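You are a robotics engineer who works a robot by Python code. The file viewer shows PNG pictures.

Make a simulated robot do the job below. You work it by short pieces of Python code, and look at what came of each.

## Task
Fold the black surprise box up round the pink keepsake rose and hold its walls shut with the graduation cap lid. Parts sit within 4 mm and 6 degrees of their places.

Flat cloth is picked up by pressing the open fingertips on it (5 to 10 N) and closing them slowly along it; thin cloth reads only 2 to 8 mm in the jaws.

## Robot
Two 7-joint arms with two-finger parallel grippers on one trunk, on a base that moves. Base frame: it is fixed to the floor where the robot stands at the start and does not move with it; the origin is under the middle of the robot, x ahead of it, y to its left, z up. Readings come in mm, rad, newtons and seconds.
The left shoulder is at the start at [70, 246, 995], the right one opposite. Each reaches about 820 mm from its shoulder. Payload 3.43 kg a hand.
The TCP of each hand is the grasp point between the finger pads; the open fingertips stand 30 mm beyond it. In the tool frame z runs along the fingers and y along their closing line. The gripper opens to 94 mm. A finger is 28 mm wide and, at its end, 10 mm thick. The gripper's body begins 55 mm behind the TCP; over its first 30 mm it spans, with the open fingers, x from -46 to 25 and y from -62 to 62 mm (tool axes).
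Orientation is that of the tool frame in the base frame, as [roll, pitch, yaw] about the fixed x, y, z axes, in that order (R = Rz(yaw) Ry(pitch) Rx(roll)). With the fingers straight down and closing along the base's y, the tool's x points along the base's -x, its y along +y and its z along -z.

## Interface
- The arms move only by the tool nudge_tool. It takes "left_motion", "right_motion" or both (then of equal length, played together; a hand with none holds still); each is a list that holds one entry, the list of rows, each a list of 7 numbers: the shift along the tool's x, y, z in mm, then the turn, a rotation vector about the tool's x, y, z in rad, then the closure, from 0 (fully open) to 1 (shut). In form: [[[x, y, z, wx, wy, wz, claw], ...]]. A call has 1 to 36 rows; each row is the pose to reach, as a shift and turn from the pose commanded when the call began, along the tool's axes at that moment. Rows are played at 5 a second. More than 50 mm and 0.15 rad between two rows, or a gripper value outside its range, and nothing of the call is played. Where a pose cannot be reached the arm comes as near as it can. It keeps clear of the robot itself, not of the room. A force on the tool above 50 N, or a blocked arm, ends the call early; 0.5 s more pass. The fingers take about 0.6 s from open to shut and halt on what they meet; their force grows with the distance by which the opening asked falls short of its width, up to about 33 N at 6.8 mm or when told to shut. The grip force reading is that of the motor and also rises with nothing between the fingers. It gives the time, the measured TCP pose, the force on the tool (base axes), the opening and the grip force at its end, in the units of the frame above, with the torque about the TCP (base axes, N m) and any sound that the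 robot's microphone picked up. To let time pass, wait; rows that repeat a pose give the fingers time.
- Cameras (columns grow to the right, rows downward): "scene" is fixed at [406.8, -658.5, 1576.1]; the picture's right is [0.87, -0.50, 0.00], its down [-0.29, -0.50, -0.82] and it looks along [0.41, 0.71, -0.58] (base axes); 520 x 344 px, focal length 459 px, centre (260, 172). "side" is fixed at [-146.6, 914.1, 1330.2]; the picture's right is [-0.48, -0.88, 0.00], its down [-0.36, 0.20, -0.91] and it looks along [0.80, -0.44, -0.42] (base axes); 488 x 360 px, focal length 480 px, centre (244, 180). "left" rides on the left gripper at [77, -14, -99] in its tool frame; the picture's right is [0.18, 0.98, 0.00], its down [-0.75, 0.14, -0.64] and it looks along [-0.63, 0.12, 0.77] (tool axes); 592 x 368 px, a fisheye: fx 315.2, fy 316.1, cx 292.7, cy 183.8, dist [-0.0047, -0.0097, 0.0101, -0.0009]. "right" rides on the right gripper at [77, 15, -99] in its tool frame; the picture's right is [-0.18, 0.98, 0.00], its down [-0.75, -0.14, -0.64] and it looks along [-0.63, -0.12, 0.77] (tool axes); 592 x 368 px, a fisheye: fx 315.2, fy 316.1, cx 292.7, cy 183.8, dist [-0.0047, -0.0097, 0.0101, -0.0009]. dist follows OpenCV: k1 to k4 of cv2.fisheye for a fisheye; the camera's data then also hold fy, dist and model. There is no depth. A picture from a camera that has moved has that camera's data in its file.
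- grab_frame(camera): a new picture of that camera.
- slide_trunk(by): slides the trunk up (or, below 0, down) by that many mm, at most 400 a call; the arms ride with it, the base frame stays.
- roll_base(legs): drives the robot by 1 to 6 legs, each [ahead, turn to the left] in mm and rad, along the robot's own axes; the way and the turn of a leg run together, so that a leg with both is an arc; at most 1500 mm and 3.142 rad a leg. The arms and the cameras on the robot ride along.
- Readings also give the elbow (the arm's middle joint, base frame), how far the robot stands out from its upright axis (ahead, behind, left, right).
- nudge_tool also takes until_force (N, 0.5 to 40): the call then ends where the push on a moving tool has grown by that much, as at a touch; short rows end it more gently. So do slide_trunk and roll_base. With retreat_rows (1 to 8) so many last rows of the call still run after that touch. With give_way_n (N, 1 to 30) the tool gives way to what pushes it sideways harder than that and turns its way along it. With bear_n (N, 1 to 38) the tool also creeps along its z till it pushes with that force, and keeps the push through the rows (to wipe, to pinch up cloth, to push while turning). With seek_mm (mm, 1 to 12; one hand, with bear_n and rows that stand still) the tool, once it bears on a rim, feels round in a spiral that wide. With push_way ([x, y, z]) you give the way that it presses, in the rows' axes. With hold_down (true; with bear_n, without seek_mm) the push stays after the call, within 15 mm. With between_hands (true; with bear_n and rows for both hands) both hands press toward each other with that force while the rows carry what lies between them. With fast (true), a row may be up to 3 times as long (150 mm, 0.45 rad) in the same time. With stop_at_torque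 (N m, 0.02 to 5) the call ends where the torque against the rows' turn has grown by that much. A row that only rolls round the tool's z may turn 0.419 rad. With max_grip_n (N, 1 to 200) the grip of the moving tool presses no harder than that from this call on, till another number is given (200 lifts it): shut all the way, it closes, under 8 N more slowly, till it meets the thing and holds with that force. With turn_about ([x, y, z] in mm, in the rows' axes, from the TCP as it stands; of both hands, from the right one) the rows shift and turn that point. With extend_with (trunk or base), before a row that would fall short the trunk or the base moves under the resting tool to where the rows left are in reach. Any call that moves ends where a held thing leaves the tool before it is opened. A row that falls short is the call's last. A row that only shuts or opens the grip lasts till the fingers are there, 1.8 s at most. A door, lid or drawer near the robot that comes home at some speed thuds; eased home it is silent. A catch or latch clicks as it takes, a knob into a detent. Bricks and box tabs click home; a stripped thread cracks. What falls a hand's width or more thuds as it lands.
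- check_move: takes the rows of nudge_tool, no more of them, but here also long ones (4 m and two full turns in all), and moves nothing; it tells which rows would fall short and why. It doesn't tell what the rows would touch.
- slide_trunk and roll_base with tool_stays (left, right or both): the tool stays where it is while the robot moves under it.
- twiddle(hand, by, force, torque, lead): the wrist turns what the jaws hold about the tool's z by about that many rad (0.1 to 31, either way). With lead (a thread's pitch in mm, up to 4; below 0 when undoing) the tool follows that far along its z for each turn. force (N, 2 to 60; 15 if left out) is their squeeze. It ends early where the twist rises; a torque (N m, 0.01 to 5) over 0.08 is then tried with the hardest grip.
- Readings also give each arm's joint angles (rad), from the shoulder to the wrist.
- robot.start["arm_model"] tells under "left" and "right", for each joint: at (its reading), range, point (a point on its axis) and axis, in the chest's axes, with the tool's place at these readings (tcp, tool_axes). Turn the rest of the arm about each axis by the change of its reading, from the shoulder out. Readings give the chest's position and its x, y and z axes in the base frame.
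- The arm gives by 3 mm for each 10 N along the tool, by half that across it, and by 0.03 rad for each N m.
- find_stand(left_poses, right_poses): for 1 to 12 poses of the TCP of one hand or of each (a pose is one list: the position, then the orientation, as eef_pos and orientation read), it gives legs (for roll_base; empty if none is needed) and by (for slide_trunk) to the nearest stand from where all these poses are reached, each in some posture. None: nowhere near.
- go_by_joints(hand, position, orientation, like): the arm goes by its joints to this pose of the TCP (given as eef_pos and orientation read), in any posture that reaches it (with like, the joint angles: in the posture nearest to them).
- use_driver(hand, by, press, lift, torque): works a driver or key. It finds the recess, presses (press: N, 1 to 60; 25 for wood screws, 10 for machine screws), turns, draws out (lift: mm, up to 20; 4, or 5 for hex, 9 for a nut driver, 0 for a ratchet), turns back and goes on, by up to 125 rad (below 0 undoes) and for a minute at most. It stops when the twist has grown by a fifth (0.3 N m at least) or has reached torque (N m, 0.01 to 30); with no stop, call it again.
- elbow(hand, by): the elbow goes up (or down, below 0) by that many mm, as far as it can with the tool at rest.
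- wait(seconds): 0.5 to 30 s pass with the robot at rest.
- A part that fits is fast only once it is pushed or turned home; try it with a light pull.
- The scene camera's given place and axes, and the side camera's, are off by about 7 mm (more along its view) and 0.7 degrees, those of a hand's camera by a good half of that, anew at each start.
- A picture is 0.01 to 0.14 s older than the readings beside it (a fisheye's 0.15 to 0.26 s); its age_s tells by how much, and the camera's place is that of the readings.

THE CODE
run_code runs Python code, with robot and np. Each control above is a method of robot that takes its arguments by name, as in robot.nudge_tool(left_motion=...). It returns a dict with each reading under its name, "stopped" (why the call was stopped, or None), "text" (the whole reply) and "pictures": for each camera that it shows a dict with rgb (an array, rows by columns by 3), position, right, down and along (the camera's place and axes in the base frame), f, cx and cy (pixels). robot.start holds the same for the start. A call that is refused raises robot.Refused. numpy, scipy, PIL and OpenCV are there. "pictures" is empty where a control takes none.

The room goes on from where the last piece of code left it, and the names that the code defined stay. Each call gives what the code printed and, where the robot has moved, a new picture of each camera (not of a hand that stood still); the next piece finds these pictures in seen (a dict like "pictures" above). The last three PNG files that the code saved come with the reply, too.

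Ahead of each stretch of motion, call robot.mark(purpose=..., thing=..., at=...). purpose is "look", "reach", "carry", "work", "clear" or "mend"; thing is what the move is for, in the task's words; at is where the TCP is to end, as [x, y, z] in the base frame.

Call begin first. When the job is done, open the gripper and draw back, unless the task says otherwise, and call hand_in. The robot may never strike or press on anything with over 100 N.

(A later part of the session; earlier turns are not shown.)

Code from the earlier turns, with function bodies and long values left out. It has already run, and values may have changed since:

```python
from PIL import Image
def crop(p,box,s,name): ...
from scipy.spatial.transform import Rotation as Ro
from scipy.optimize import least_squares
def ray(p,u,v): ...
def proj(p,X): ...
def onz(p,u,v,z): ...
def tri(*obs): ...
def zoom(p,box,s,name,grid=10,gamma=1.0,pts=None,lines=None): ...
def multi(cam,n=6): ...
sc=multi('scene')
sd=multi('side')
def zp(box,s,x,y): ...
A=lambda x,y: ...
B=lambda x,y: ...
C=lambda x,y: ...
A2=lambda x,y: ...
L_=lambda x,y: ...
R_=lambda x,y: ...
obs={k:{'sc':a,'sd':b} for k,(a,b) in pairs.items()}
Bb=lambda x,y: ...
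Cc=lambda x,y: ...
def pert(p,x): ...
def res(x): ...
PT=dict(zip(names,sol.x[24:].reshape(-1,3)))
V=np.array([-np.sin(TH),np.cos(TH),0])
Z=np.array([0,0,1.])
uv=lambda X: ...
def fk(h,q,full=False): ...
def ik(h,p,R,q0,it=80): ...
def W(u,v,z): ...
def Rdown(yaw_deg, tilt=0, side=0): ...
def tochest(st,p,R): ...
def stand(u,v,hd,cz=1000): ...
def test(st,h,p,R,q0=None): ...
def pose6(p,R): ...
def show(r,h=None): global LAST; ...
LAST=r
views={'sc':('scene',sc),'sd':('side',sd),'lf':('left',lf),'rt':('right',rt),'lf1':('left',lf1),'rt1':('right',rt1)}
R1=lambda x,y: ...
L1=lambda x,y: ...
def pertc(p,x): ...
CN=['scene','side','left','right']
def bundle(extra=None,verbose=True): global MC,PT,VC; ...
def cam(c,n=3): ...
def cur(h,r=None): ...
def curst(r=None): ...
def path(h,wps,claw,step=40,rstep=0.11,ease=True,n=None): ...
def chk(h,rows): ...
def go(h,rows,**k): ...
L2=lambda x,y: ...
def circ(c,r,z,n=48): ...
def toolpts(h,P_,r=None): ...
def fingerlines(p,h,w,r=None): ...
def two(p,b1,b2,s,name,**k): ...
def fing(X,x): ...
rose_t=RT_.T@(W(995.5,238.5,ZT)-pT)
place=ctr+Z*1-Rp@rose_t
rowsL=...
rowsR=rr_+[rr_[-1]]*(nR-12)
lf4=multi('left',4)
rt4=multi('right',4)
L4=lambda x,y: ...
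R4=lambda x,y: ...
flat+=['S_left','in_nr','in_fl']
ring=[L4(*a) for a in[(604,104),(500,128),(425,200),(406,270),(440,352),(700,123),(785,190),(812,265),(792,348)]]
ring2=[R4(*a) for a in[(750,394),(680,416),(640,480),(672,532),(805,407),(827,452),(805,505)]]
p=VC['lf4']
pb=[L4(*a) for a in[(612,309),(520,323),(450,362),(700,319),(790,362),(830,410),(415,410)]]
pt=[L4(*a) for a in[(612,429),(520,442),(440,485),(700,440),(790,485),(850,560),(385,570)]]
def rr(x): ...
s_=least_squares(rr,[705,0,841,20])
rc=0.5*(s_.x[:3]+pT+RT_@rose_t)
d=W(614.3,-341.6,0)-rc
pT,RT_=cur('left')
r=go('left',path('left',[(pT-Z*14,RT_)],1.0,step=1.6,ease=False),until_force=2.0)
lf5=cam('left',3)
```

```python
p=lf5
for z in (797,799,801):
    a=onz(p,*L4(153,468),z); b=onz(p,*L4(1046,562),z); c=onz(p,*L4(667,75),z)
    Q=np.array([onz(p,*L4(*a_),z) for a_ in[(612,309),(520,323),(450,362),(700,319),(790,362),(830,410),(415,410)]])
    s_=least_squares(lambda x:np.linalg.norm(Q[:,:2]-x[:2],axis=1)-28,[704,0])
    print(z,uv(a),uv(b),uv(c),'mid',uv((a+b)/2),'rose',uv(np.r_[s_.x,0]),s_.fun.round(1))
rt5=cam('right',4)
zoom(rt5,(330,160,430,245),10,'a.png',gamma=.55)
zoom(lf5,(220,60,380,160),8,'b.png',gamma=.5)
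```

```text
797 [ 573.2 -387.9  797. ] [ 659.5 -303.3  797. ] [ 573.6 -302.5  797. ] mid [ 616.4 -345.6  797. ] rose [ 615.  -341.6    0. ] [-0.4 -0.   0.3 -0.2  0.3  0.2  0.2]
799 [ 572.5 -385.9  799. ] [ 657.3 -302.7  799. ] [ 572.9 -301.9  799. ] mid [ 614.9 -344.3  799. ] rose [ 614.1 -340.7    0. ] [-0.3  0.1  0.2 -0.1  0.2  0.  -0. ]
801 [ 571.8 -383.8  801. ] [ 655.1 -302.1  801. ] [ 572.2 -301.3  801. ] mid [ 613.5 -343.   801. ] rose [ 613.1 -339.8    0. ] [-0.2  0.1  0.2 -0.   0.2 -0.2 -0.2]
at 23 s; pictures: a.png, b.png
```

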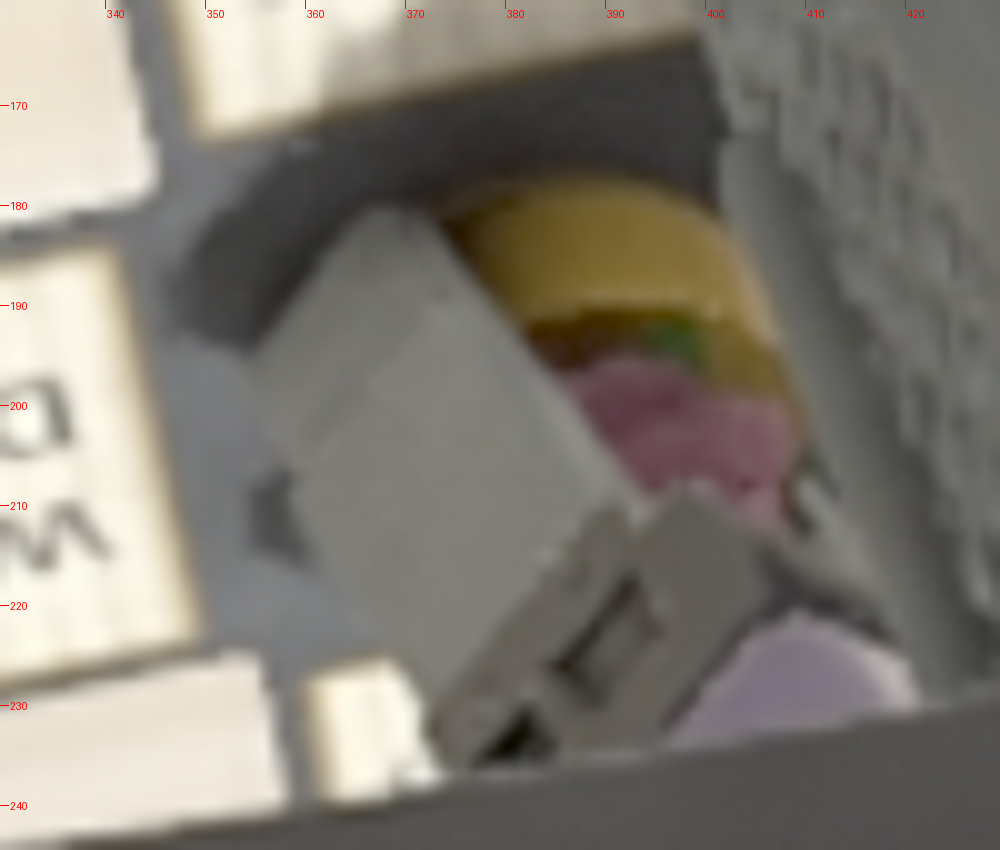

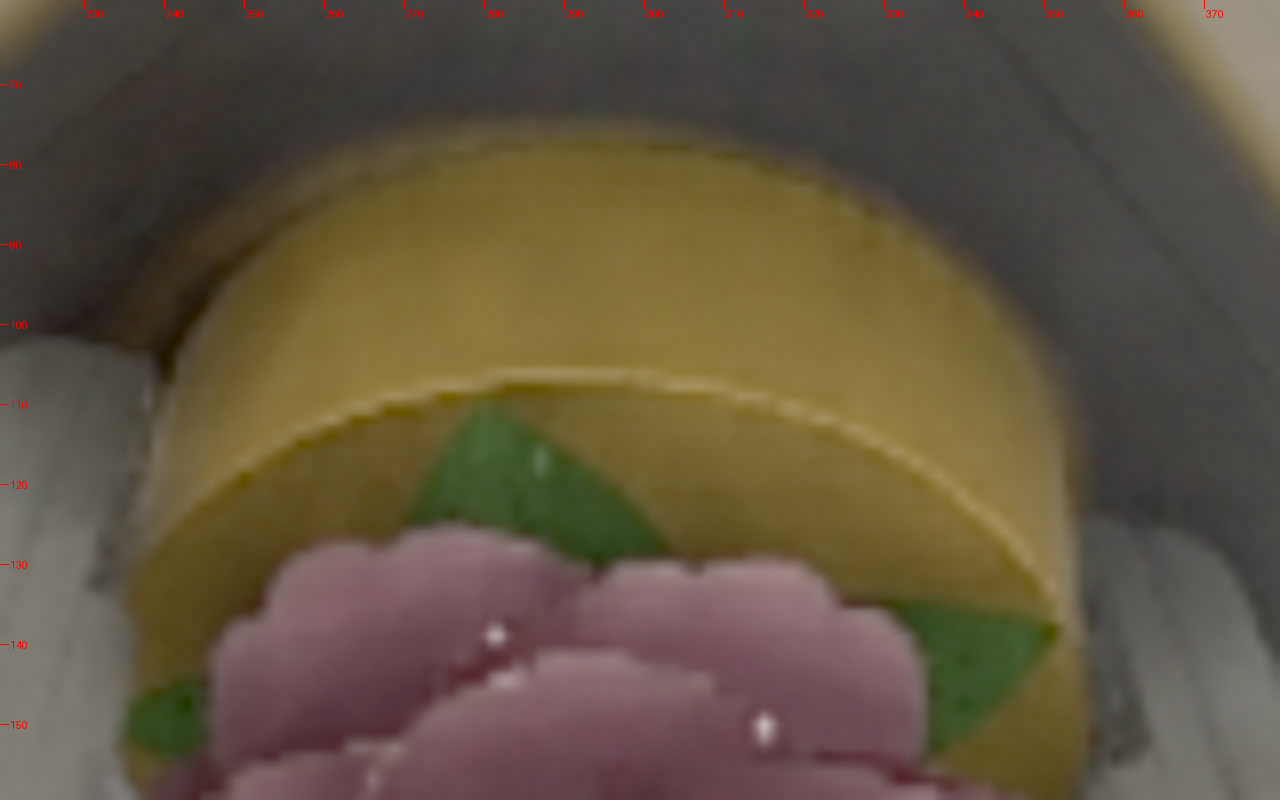

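```python
pT,RT_=cur('left')
dd=W(0.4,-3.0,0)
def rel(h,ds,claw):
    _,R=cur(h); return [[float(x) for x in np.r_[R.T@d,0,0,0,claw]] for d in ds]
robot.mark(purpose='carry',thing='pink keepsake rose',at=[float(x) for x in pT+dd])
r=go('left',rel('left',[Z*1.8,Z*1.8+dd*.6,Z*1.5+dd,Z*.5+dd,dd-Z*0.2],1.0))
lf5=cam('left',3); zoom(lf5,(140,0,460,240),4,'a.png',grid=20,gamma=.55)
```

```text
t 24.4 stopped None
left uvz [ 609.3 -340.9  834.5] F [-0.3, 0.6, 0.1] M [-0.01, 0.01, 0.04] w 54.9 gf 9.5 q [2.016, 0.127, 1.147, 1.543, 1.443, 1.312, -2.466]
at 24 s; pictures: scene, side, a.png
```

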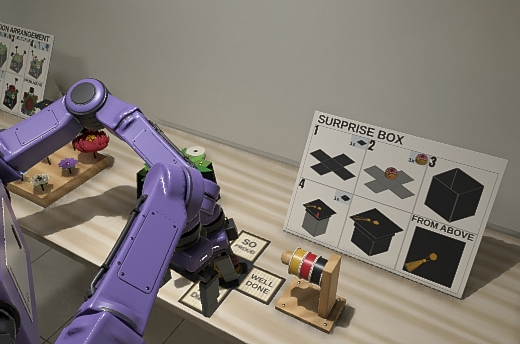

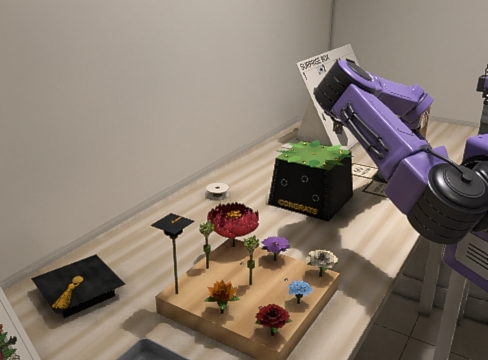

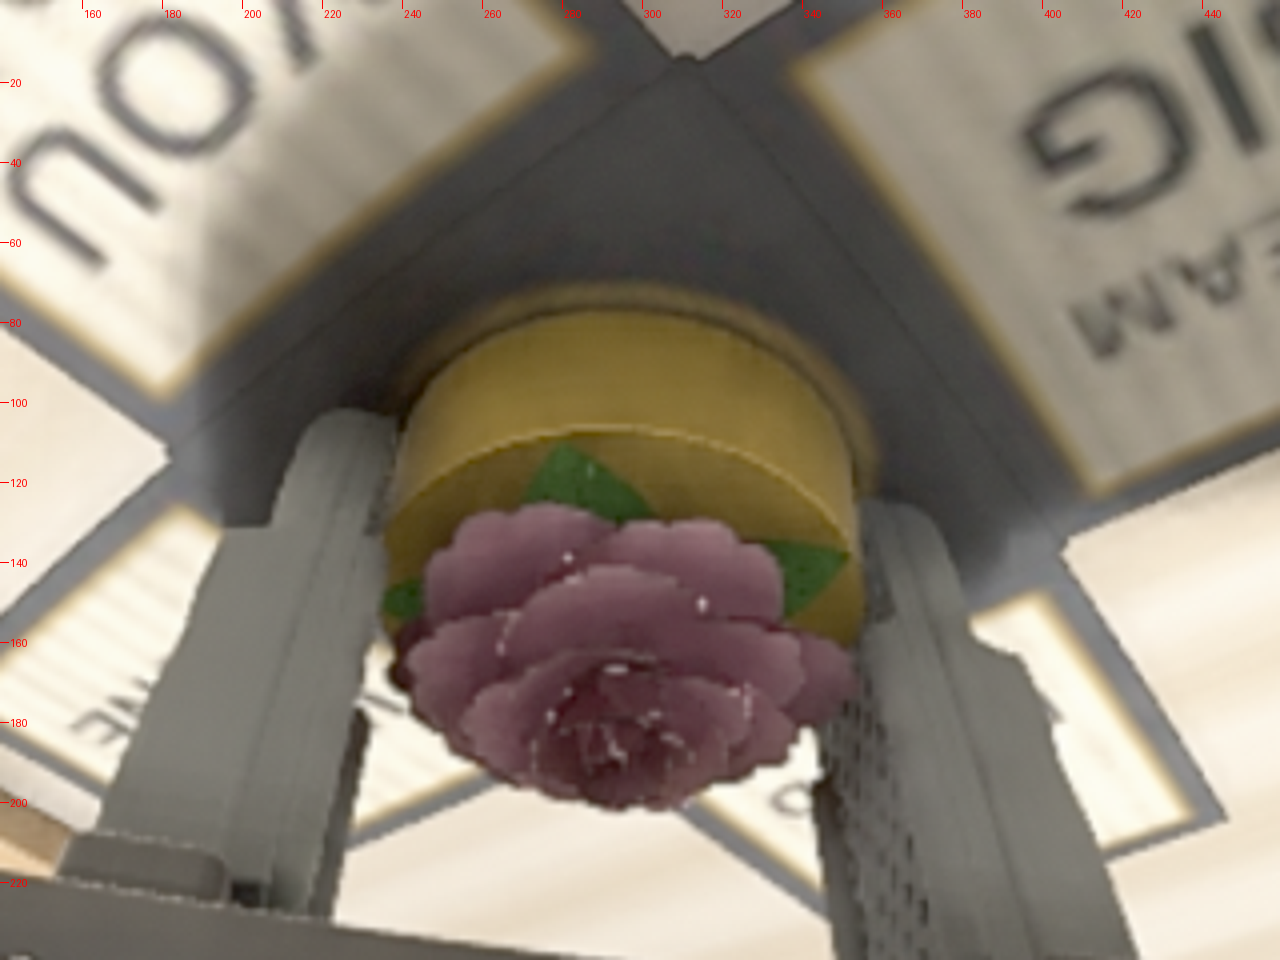

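```python
ZT=800.0
pT,RT_=cur('left')
robot.mark(purpose='clear',thing='pink keepsake rose',at=[float(x) for x in W(590,-140,990)])
r=go('left',[[0,0,0,0,0,0,0.2]],max_grip_n=200)
pT,RT_=cur('left')
rowsL=path('left',[(pT-RT_[:,2]*55+Z*10,RT_),(W(580,-250,965),Rdown(-55,8)),(W(590,-140,990),Rdown(-60,0))],0.2)
n=len(rowsL)
rr_=path('right',[(W(470,-360,945),Rdown(0)),(W(502,-342,880),Rdown(0))],0.0,step=25)
k=6
rowsR=[[0,0,0,0,0,0,0.0]]*k+rr_
N=max(n,len(rowsR)); rowsL+= [rowsL[-1]]*(N-n); rowsR+=[rowsR[-1]]*(N-len(rowsR))
print(n,len(rr_),robot.check_move(left_motion=[rowsL],right_motion=[rowsR])['text'])
r=robot.nudge_tool(left_motion=[rowsL],right_motion=[rowsR]); show(r)
rt6=multi('right',4); lf6=multi('left',4)
zoom(rt6,(130,0,470,260),3.8,'a.png',grid=20,gamma=.8)
```

```text
t 25.0 stopped None
left uvz [ 609.2 -340.5  834.4] F [-0.6, -1.1, 0.3] M [-0.04, 0.0, 0.02] w 75.0 gf 0.1 q [2.016, 0.129, 1.147, 1.546, 1.443, 1.312, -2.464]
11 10 every row is in reach
t 28.8 stopped None
left uvz [ 588.  -141.4  990.3] F [0.4, 1.1, 0.8] M [0.0, -0.01, -0.02] w 75.0 gf 0.0 q [2.431, 0.663, 1.223, 1.981, 1.665, 1.857, -3.011]
right uvz [ 501.2 -340.6  880.4] F [0.4, -0.8, 0.5] M [-0.02, 0.02, -0.01] w 93.8 gf 0.0 q [2.299, 0.646, 1.023, 2.019, -0.625, -1.539, 1.014]
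at 29 s; pictures: scene, right, left, side, a.png
```

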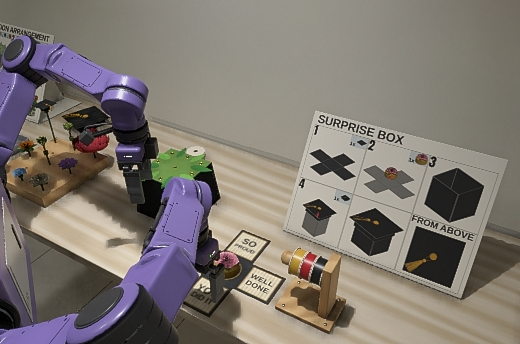

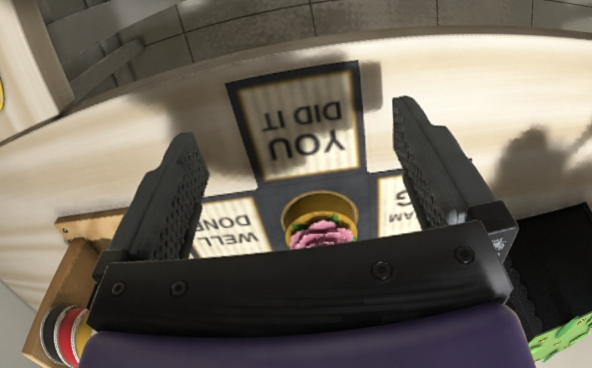

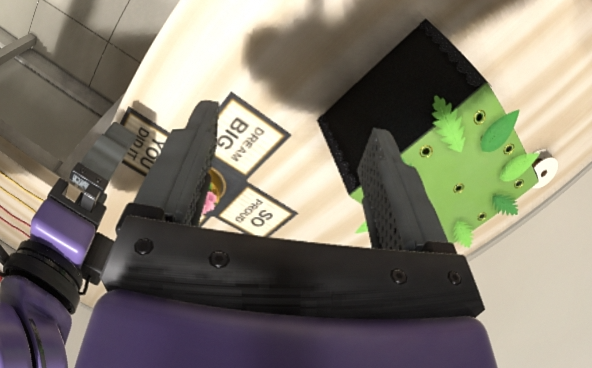

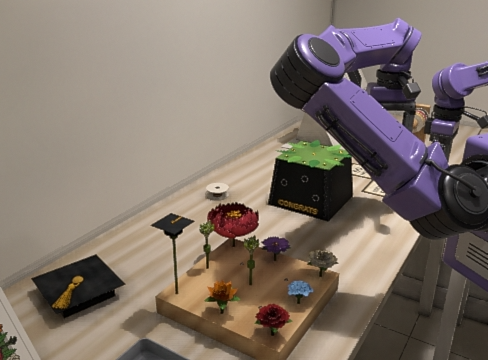

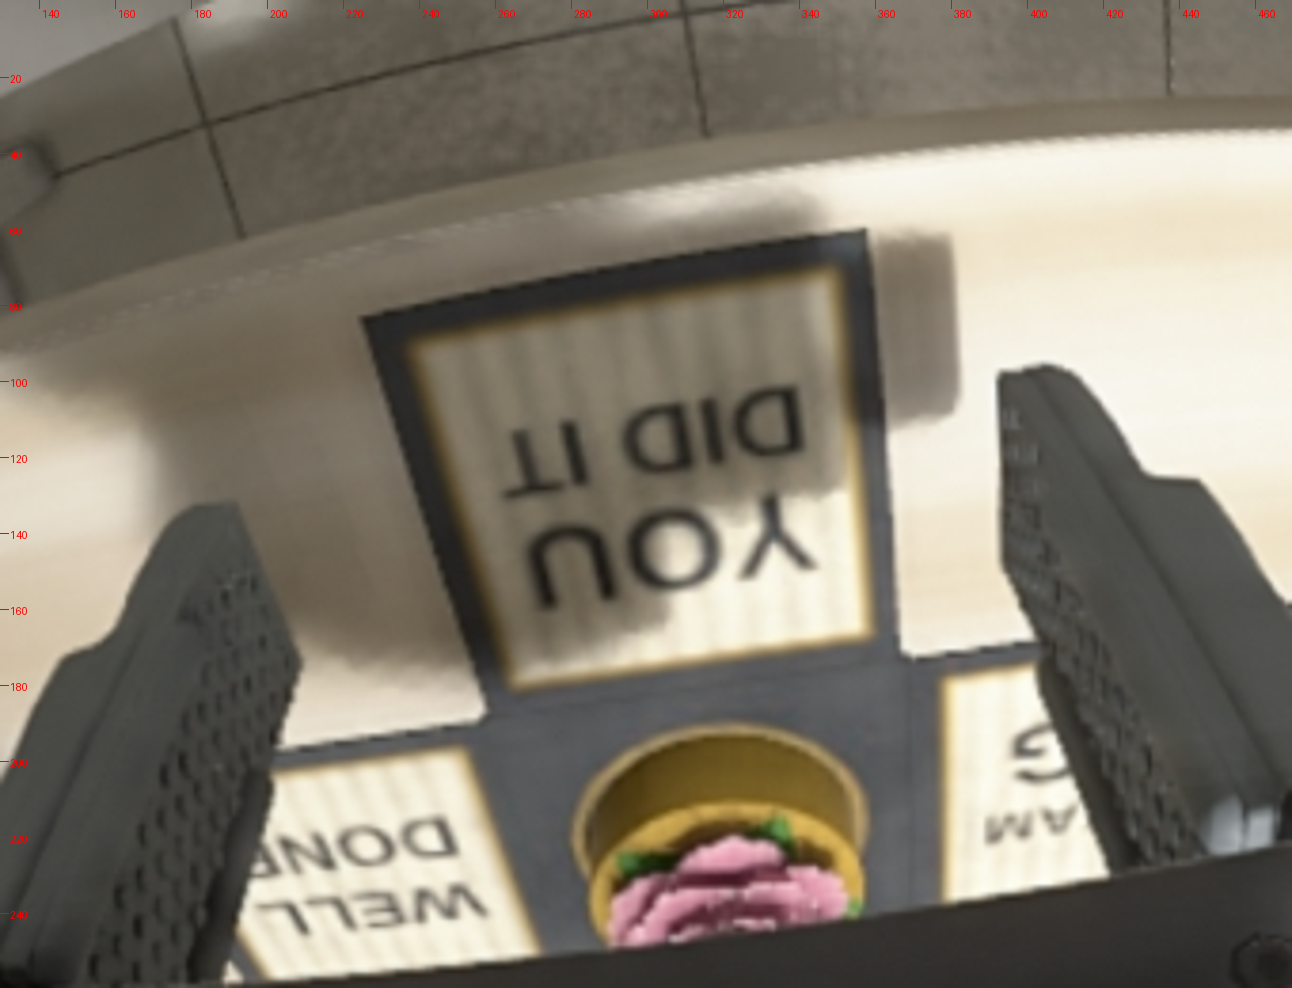

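```python
views['rt6']=('right',rt6); R6=lambda x,y:zp((130,0),3.8,x,y)
obs['Y_right']['rt6']=R6(358,317); obs['Y_left']['rt6']=R6(867,227); obs['in_nr']['rt6']=R6(487,717)
obs['in_nl']={'rt6':R6(903,657),'lf1':L1(511,292),'rt1':R1(697,420)}; flat+=['in_nl']
bundle(fing,verbose=False)
for c in CN: print(c,MC[c].round(4))
for k in flat: print(k,uv(PT[k]))
p=VC['rt6']; p_=pertc(rt6,MC['right'])
for z in (797,799,801): print(z,[uv(onz(p_,*obs[k]['rt6'],z)) for k in('Y_right','Y_left','in_nr','in_nl')])
print(Ro.from_matrix(Rdown(0).T@cur('right')[1]).as_rotvec())
```

```text
scene [-3.6475e+00  1.6197e+00  5.3977e+00 -7.0000e-04  4.1000e-03  7.0000e-03]
side [-8.4490e-01  1.1409e+00 -2.1194e+00 -1.3000e-03 -7.6000e-03 -2.5000e-03]
left [ 3.0390e-01  3.4070e-01 -5.1617e+00 -6.0000e-03  7.3000e-03  1.1000e-03]
right [2.6990e-01 8.2200e-02 4.4514e+00 3.0000e-04 4.0000e-04 1.0000e-03]
DB_far [ 655.1 -214.3  797. ]
DB_near [ 573.7 -214.1  797.1]
Y_left [ 487.  -300.3  797.2]
Y_right [ 487.1 -382.   797.1]
W_near [ 573.3 -468.9  797. ]
W_far [ 655.4 -468.4  797.1]
S_right [ 741.6 -382.5  797.2]
ctr [ 614.5 -341.7  797.3]
S_left [ 741.4 -301.4  797.1]
in_nr [ 572.7 -381.9  797.3]
in_fl [ 655.5 -300.   797.3]
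in_nl [ 573.6 -300.1  797.1]
797 [array([ 487.8, -380.3,  797. ]), array([ 488.1, -298.6,  797. ]), array([ 573.7, -380.8,  797. ]), array([ 574.2, -298.3,  797. ])]
799 [array([ 487.1, -379.7,  799. ]), array([ 487.4, -298.9,  799. ]), array([ 572.1, -380.2,  799. ]), array([ 572.5, -298.6,  799. ])]
801 [array([ 486.4, -379.1,  801. ]), array([ 486.7, -299.2,  801. ]), array([ 570.4, -379.6,  801. ]), array([ 570.9, -298.9,  801. ])]
[ 0.00160002 -0.00299608  0.00491854]
at 29 s; pictures: none, as the robot has not moved
```

```python
robot.mark(purpose='reach',thing='near wall of the surprise box',at=[float(x) for x in W(501,-340,829)])
r=go('right',path('right',[(W(501,-339.8,837),Rdown(0))],0.0,step=20))
pT,RT_=cur('right')
r=go('right',rel('right',[-Z*k for k in np.arange(1.5,15,1.5)],0.0),until_force=3.0)
r=robot.wait(seconds=0.6); show(r,'right'); print(r['text'][:0], Ro.from_matrix(Rdown(0).T@cur('right')[1]).as_rotvec())
rt7=cam('right',4)
two(rt7,(160,110,260,220),(340,75,440,185),6.5,'a.png',gamma=.6)
```

```text
t 30.1 stopped None
right uvz [ 501.6 -341.1  836.5] F [0.2, 0.4, 0.1] M [0.0, 0.01, -0.02] w 93.8 gf 0.1 q [2.217, 0.635, 0.991, 2.044, -0.752, -1.447, 1.011]
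t 32.0 stopped stopped in row 7 (right hand): the force on the tool changed by as much as was asked; the commanded pose now lies on the row's line, as far along as the tool got
right uvz [ 501.  -340.7  830. ] F [-0.5, -0.6, 0.6] M [0.03, -0.04, 0.0] w 93.8 gf 0.0 q [2.206, 0.632, 0.983, 2.044, -0.77, -1.429, 1.009]
t 32.6 stopped None
right uvz [ 501.  -340.7  830. ] F [-0.2, -0.3, 0.3] M [-0.03, -0.01, -0.01] w 93.8 gf 0.0 q [2.206, 0.632, 0.983, 2.044, -0.77, -1.429, 1.009]
 [ 0.00059878  0.00299879 -0.00408473]
at 33 s; pictures: scene, right, side, a.png
```

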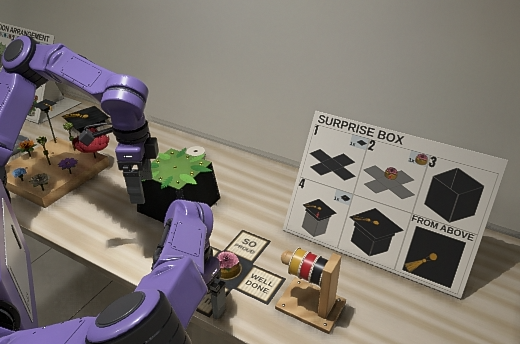

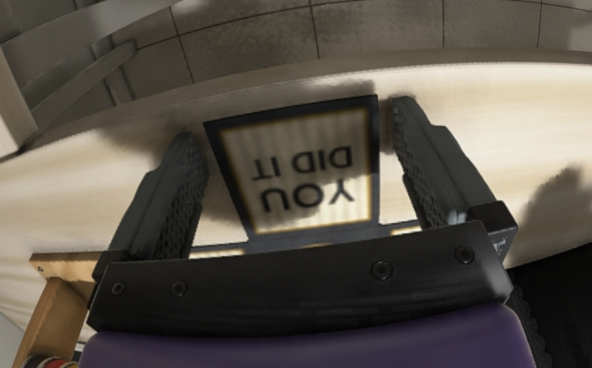

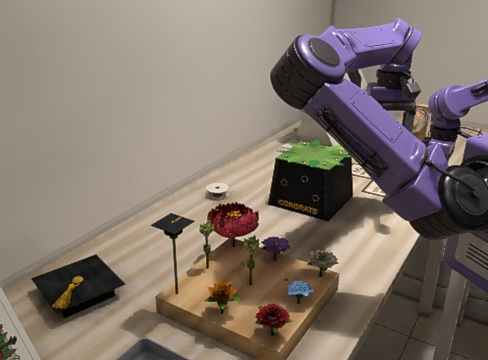

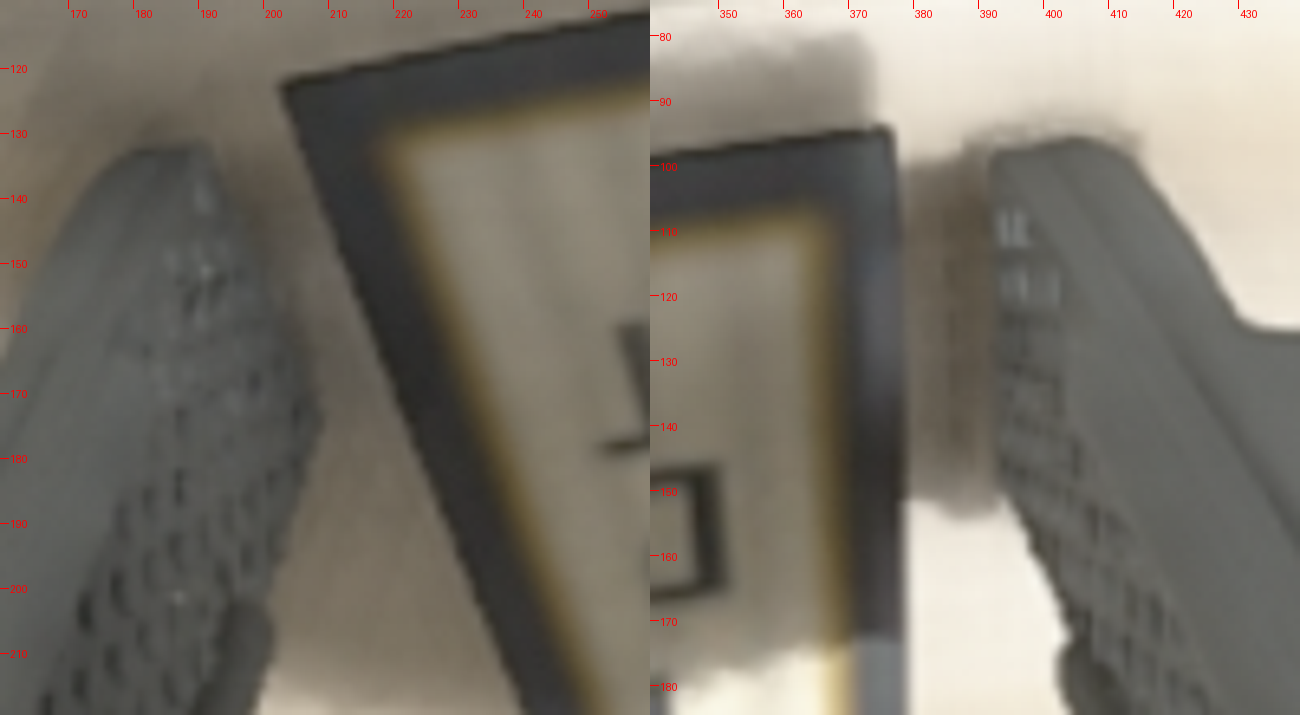

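```python
robot.mark(purpose='reach',thing='near wall of the surprise box',at=[float(x) for x in W(501,-340,829)])
r=go('right',rel('right',[-Z*1.2+V*0.4]*3,0.0))
r=go('right',[[0,0,0,0,0,0,0.22]]*3,max_grip_n=6)
rt7=cam('right',4)
two(rt7,(160,110,260,220),(340,75,440,185),6.5,'a.png',gamma=.6)
```

```text
t 33.2 stopped None
right uvz [ 501.  -340.7  830. ] F [0.0, -0.8, 3.7] M [-0.04, -0.01, 0.02] w 93.8 gf 0.1 q [2.206, 0.632, 0.981, 2.044, -0.771, -1.428, 1.007]
t 35.0 stopped None
right uvz [ 501.2 -340.8  830. ] F [1.5, -0.3, 3.5] M [0.01, 0.01, 0.03] w 80.8 gf 5.8 q [2.206, 0.632, 0.981, 2.044, -0.771, -1.428, 1.007]
at 35 s; pictures: scene, right, side, a.png
```

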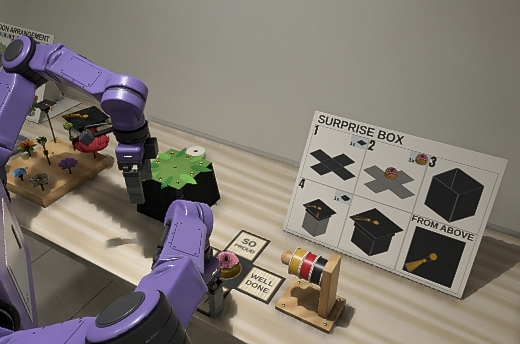

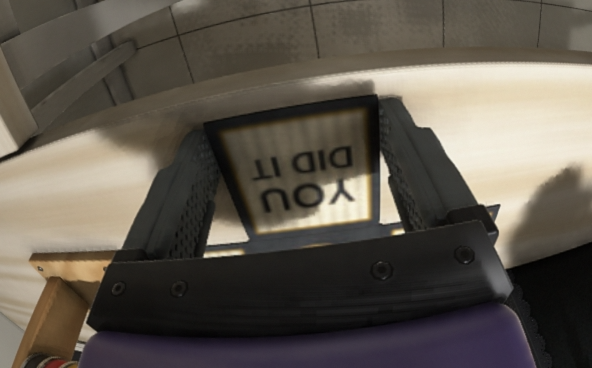

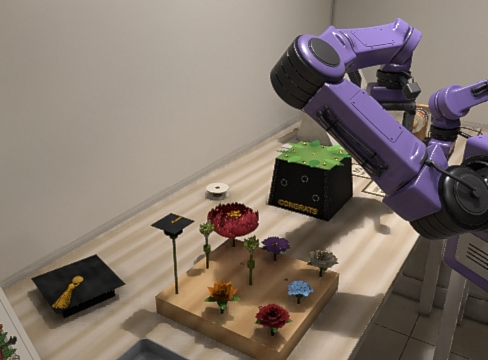

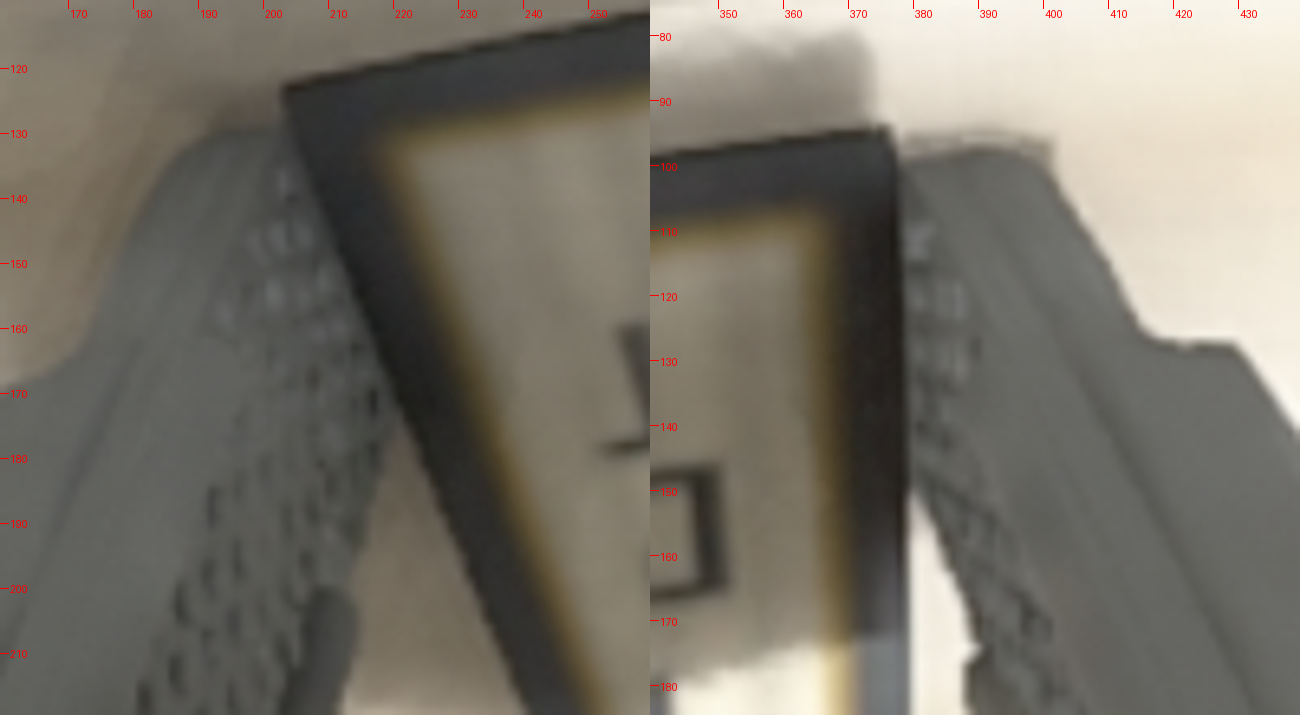

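```python
def arc(h,H,axis,angs,hand_angs,claw,dz=0.0,pinch=None):
    p0,R0=cur(h); tip=p0+R0[:,2]*29.5 if pinch is None else pinch
    loc=R0.T@(p0-tip); rows=[]
    cl=claw if np.ndim(claw) else [claw]*len(angs)
    for a,b,c in zip(angs,hand_angs,cl):
        t=H+Ro.from_rotvec(axis*np.radians(a)).apply(tip-H); R=Ro.from_rotvec(axis*np.radians(b)).as_matrix()@R0
        p=t+R@loc+Z*dz
        rows.append([float(x) for x in np.r_[R0.T@(p-p0),Ro.from_matrix(R0.T@R).as_rotvec(),c]])
    return rows
H1=W(571.5,-340.7,800.5)
an=[1.5,4,7,11,15,19,23,27,31,34,35]
rows=arc('right',H1,V,an,an,0.22,dz=0.6); chk('right',rows)
robot.mark(purpose='work',thing='near wall of the surprise box',at=[float(x) for x in W(531,-340,865)])
r=go('right',rows)
r=robot.wait(seconds=0.5); show(r,'right')
sc8=cam('scene',3); lf8=cam('left',3)
zoom(sc8,(160,210,300,330),7,'a.png'); zoom(lf8,(80,60,320,260),4.5,'b.png',grid=20)
```

```text
11 rows; every row is in reach
t 37.7 stopped None
right uvz [ 530.4 -340.4  865.4] F [0.0, 0.9, 1.2] M [0.01, -0.07, 0.04] w 80.8 gf 6.0 q [2.147, 0.157, 0.86, 1.419, 0.087, -2.173, 1.045]
t 38.2 stopped None
right uvz [ 530.4 -340.2  865.2] F [0.6, -0.3, 0.8] M [0.0, -0.08, 0.0] w 80.8 gf 5.8 q [2.147, 0.155, 0.86, 1.419, 0.087, -2.173, 1.045]
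at 38 s; pictures: scene, right, side, a.png, b.png
```

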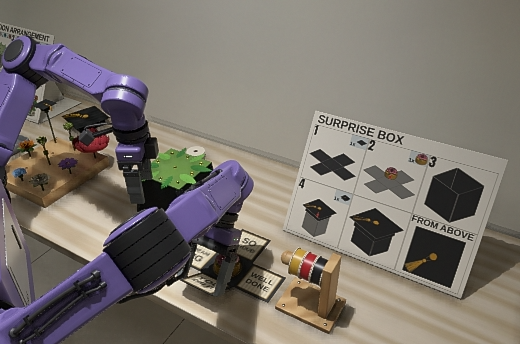

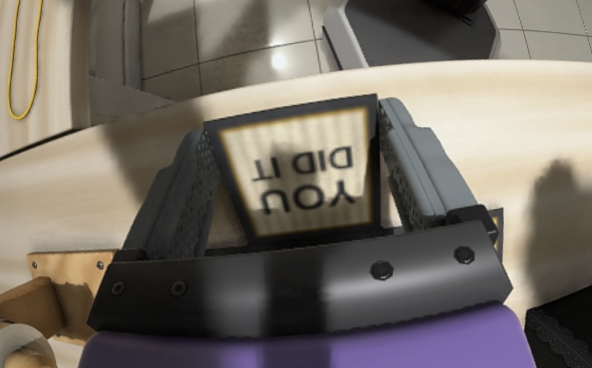

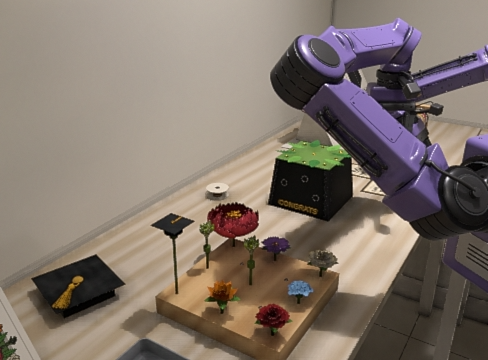

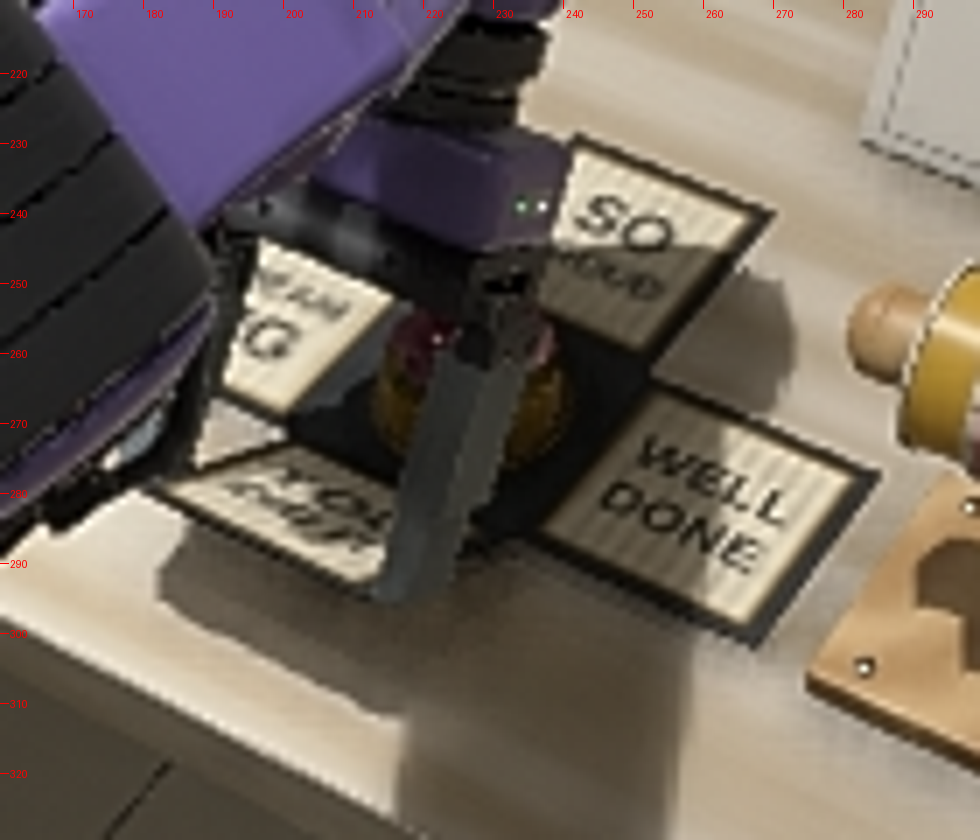

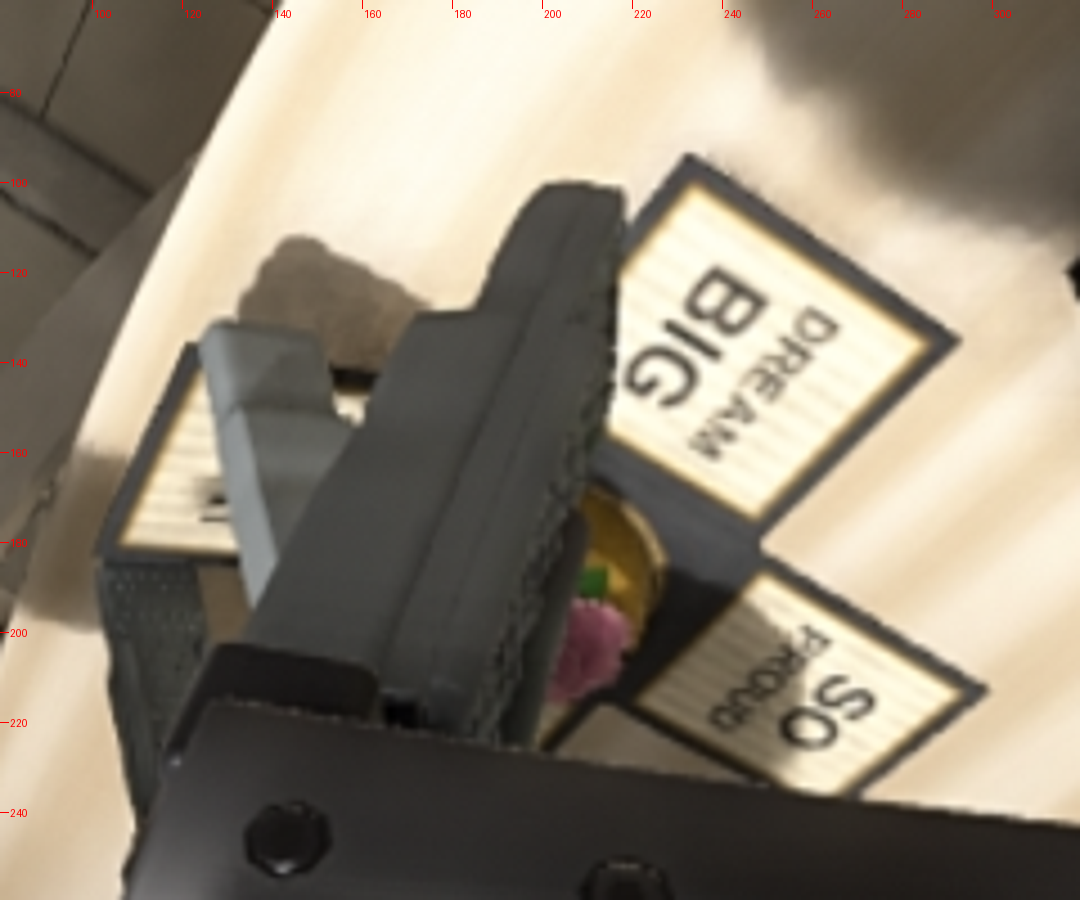

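```python
lf6c=pertc(lf6,MC['left']); SC=VC['sc']
E=lambda x,y:zp((160,210),7,x,y); F_=lambda x,y:zp((80,60),4.5,x,y)
def side(p1,p2,box,s,name,**k):
    zoom(p1,box,s,'t1.png',**k); zoom(p2,box,s,'t2.png',**k)
    a,b=Image.open('t1.png'),Image.open('t2.png'); im=Image.new('RGB',(a.width+b.width,a.height)); im.paste(a,(0,0)); im.paste(b,(a.width,0)); im.save(name)
    import os; os.remove('t1.png'); os.remove('t2.png')
side(sc,sc8,(215,222,295,312),9,'a.png',gamma=.7)
side(lf6c,lf8,(200,80,310,245),6,'b.png',gamma=.7)
sd8=cam('side',3)
side(sd,sd8,(345,150,410,210),11,'c.png',gamma=.7)
```

```text
at 38 s; pictures: a.png, b.png, c.png
```

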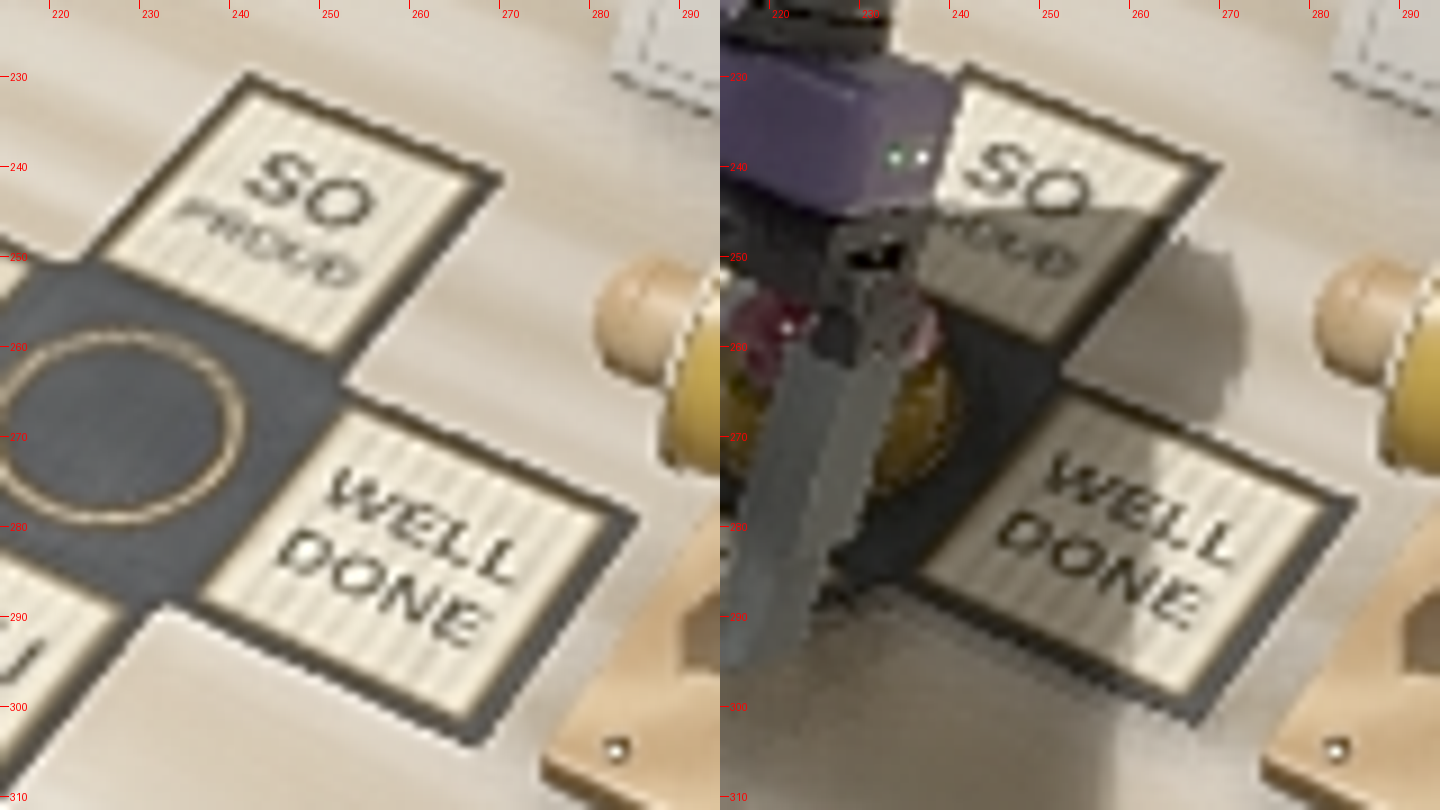

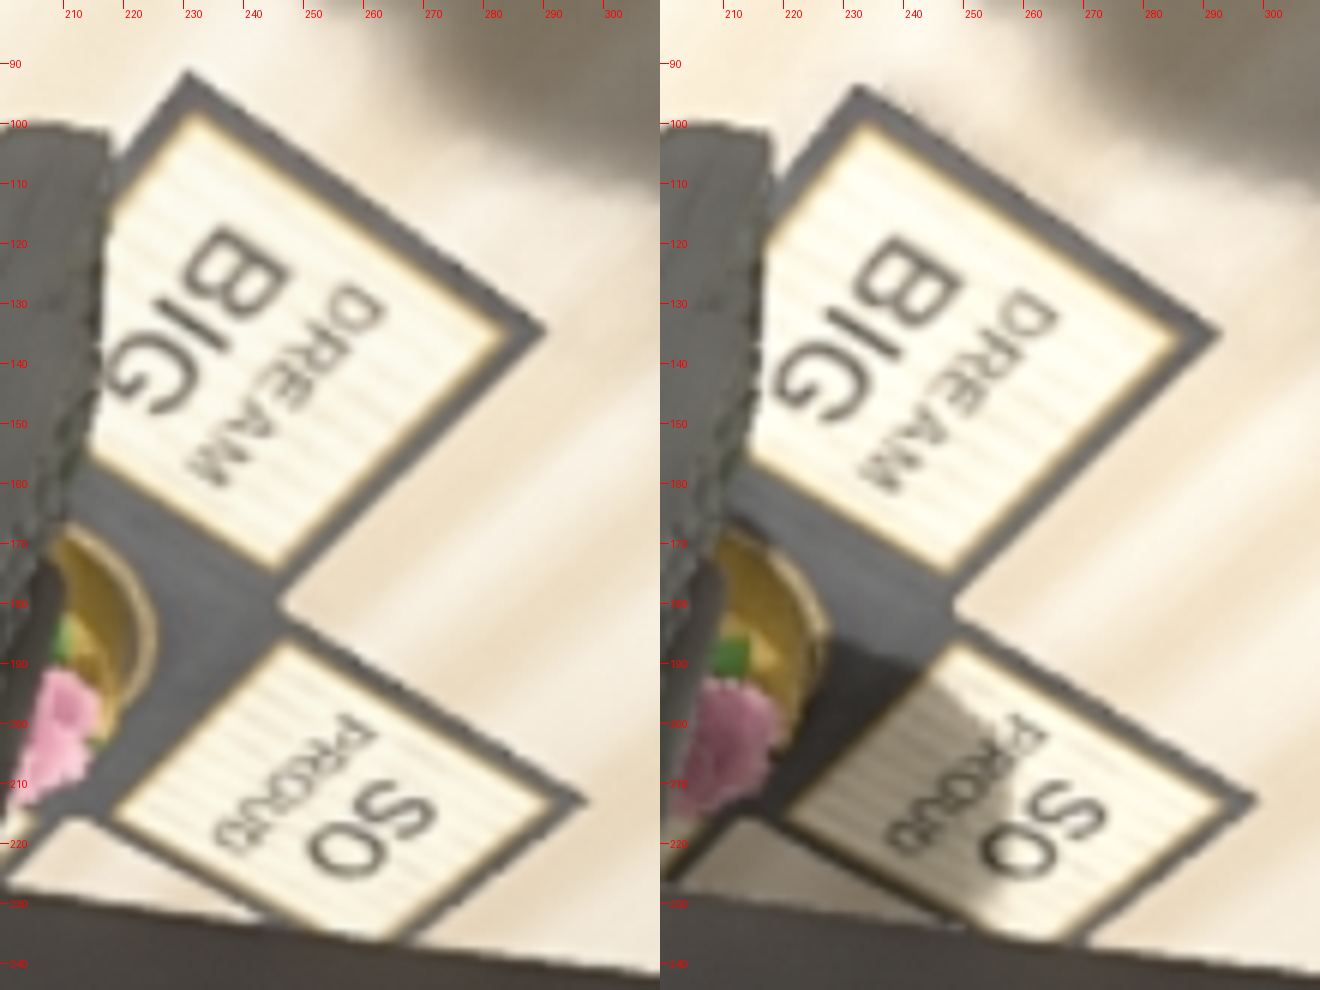

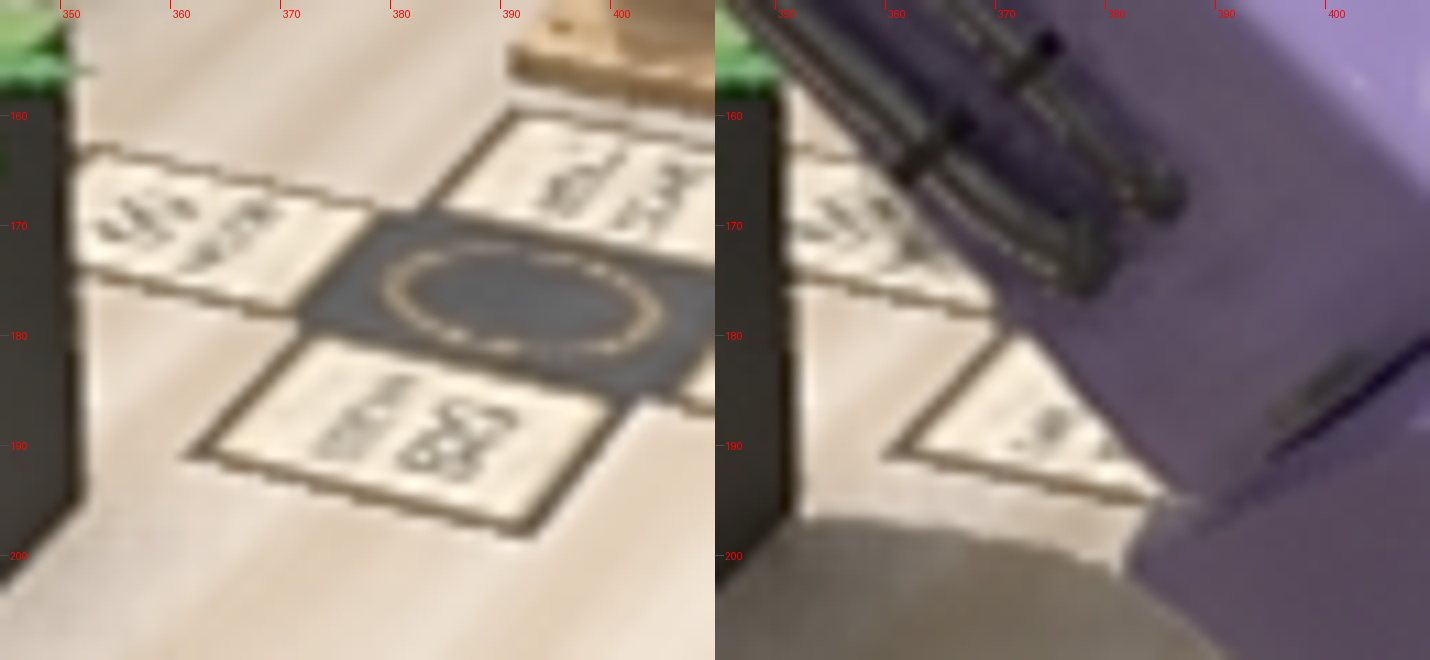

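```python
rt8=cam('right',4)
side(rt7,rt8,(190,80,400,260),3.4,'a.png',gamma=.55,grid=20)
for nm,a,b in[('DB_near',(188,68),(857-660,83)),('DB_far',(548,331),(1224-660,334)),('S_left',(590,802),(1260-660,801)),('in_fl',(277,603),(951-660,602))]:
    pa=zp((200,80),6,*a); pb=zp((200,80),6,*b)
    print(nm,uv(onz(lf6c,*pa,800)),uv(onz(lf8,*pb,800)))
for nm,a,b in[('S_left',(247,71),(966-720,62)),('S_right',(506,176),(1225-720,164)),('W_far',(641,517),(1360-720,499)),('W_near',(477,749),(1197-720,728))]:
    pa=zp((215,222),9,*a); pb=zp((215,222),9,*b)
    print(nm,uv(onz(sc8,*pa,800)),uv(onz(sc8,*pb,800)))
print(LAST['text'])
```

```text
DB_near [ 573.  -212.5  800. ] [ 575.9 -213.7  800. ]
DB_far [ 653.7 -213.5  800. ] [ 656.4 -212.   800. ]
S_left [ 739.5 -299.3  800. ] [ 741.  -297.5  800. ]
in_fl [ 653.4 -297.4  800. ] [ 655.4 -295.3  800. ]
S_left [ 739.4 -302.5  800. ] [ 742.4 -300.3  800. ]
S_right [ 739.1 -384.1  800. ] [ 743.  -381.7  800. ]
W_far [ 652.3 -470.1  800. ] [ 657.2 -467.3  800. ]
W_near [ 572.  -469.8  800. ] [ 577.2 -466.8  800. ]
time_s: 38.2
left_eef_pos: [582.1, 164.0, 990.3]
left_orientation: [3.139, 0.0, 2.607]
left_contact_force: [0.4, 0.7, 0.1]
left_mean force: [-0.01, -0.08, 0.14]
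left_moment: [0.03, -0.03, 0.0]
left_grip_width: 75.0
left_gripper_force: 0.0
left_joint angles: [2.435, 0.663, 1.223, 1.977, 1.667, 1.862, -3.014]
left_elbow: [458.9, 476.3, 1172.8]
right_eef_pos: [629.0, -37.7, 865.2]
right_orientation: [3.14, -0.609, -2.626]
right_contact_force: [0.6, -0.3, 0.8]
right_mean force: [-0.17, 0.36, 0.48]
right_moment: [0.0, -0.08, 0.0]
right_grip_width: 80.8
right_gripper_force: 5.8
right_joint angles: [2.147, 0.155, 0.86, 1.419, 0.087, -2.173, 1.045]
right_elbow: [496.7, -202.0, 1135.8]
trunk travel left (down, up): [-575.0, 265.0]
robot x, y, heading: [192.6, 88.8, -0.071]
stands out: [592.0, 272.0, 473.0, 344.0]
chest position: [190.7, 92.7, 994.4]
chest axes: [[0.9973, -0.0735, -0.0001], [0.0735, 0.9973, 0.0], [0.0001, 0.0, 1.0]]
at 38 s; pictures: a.png
```

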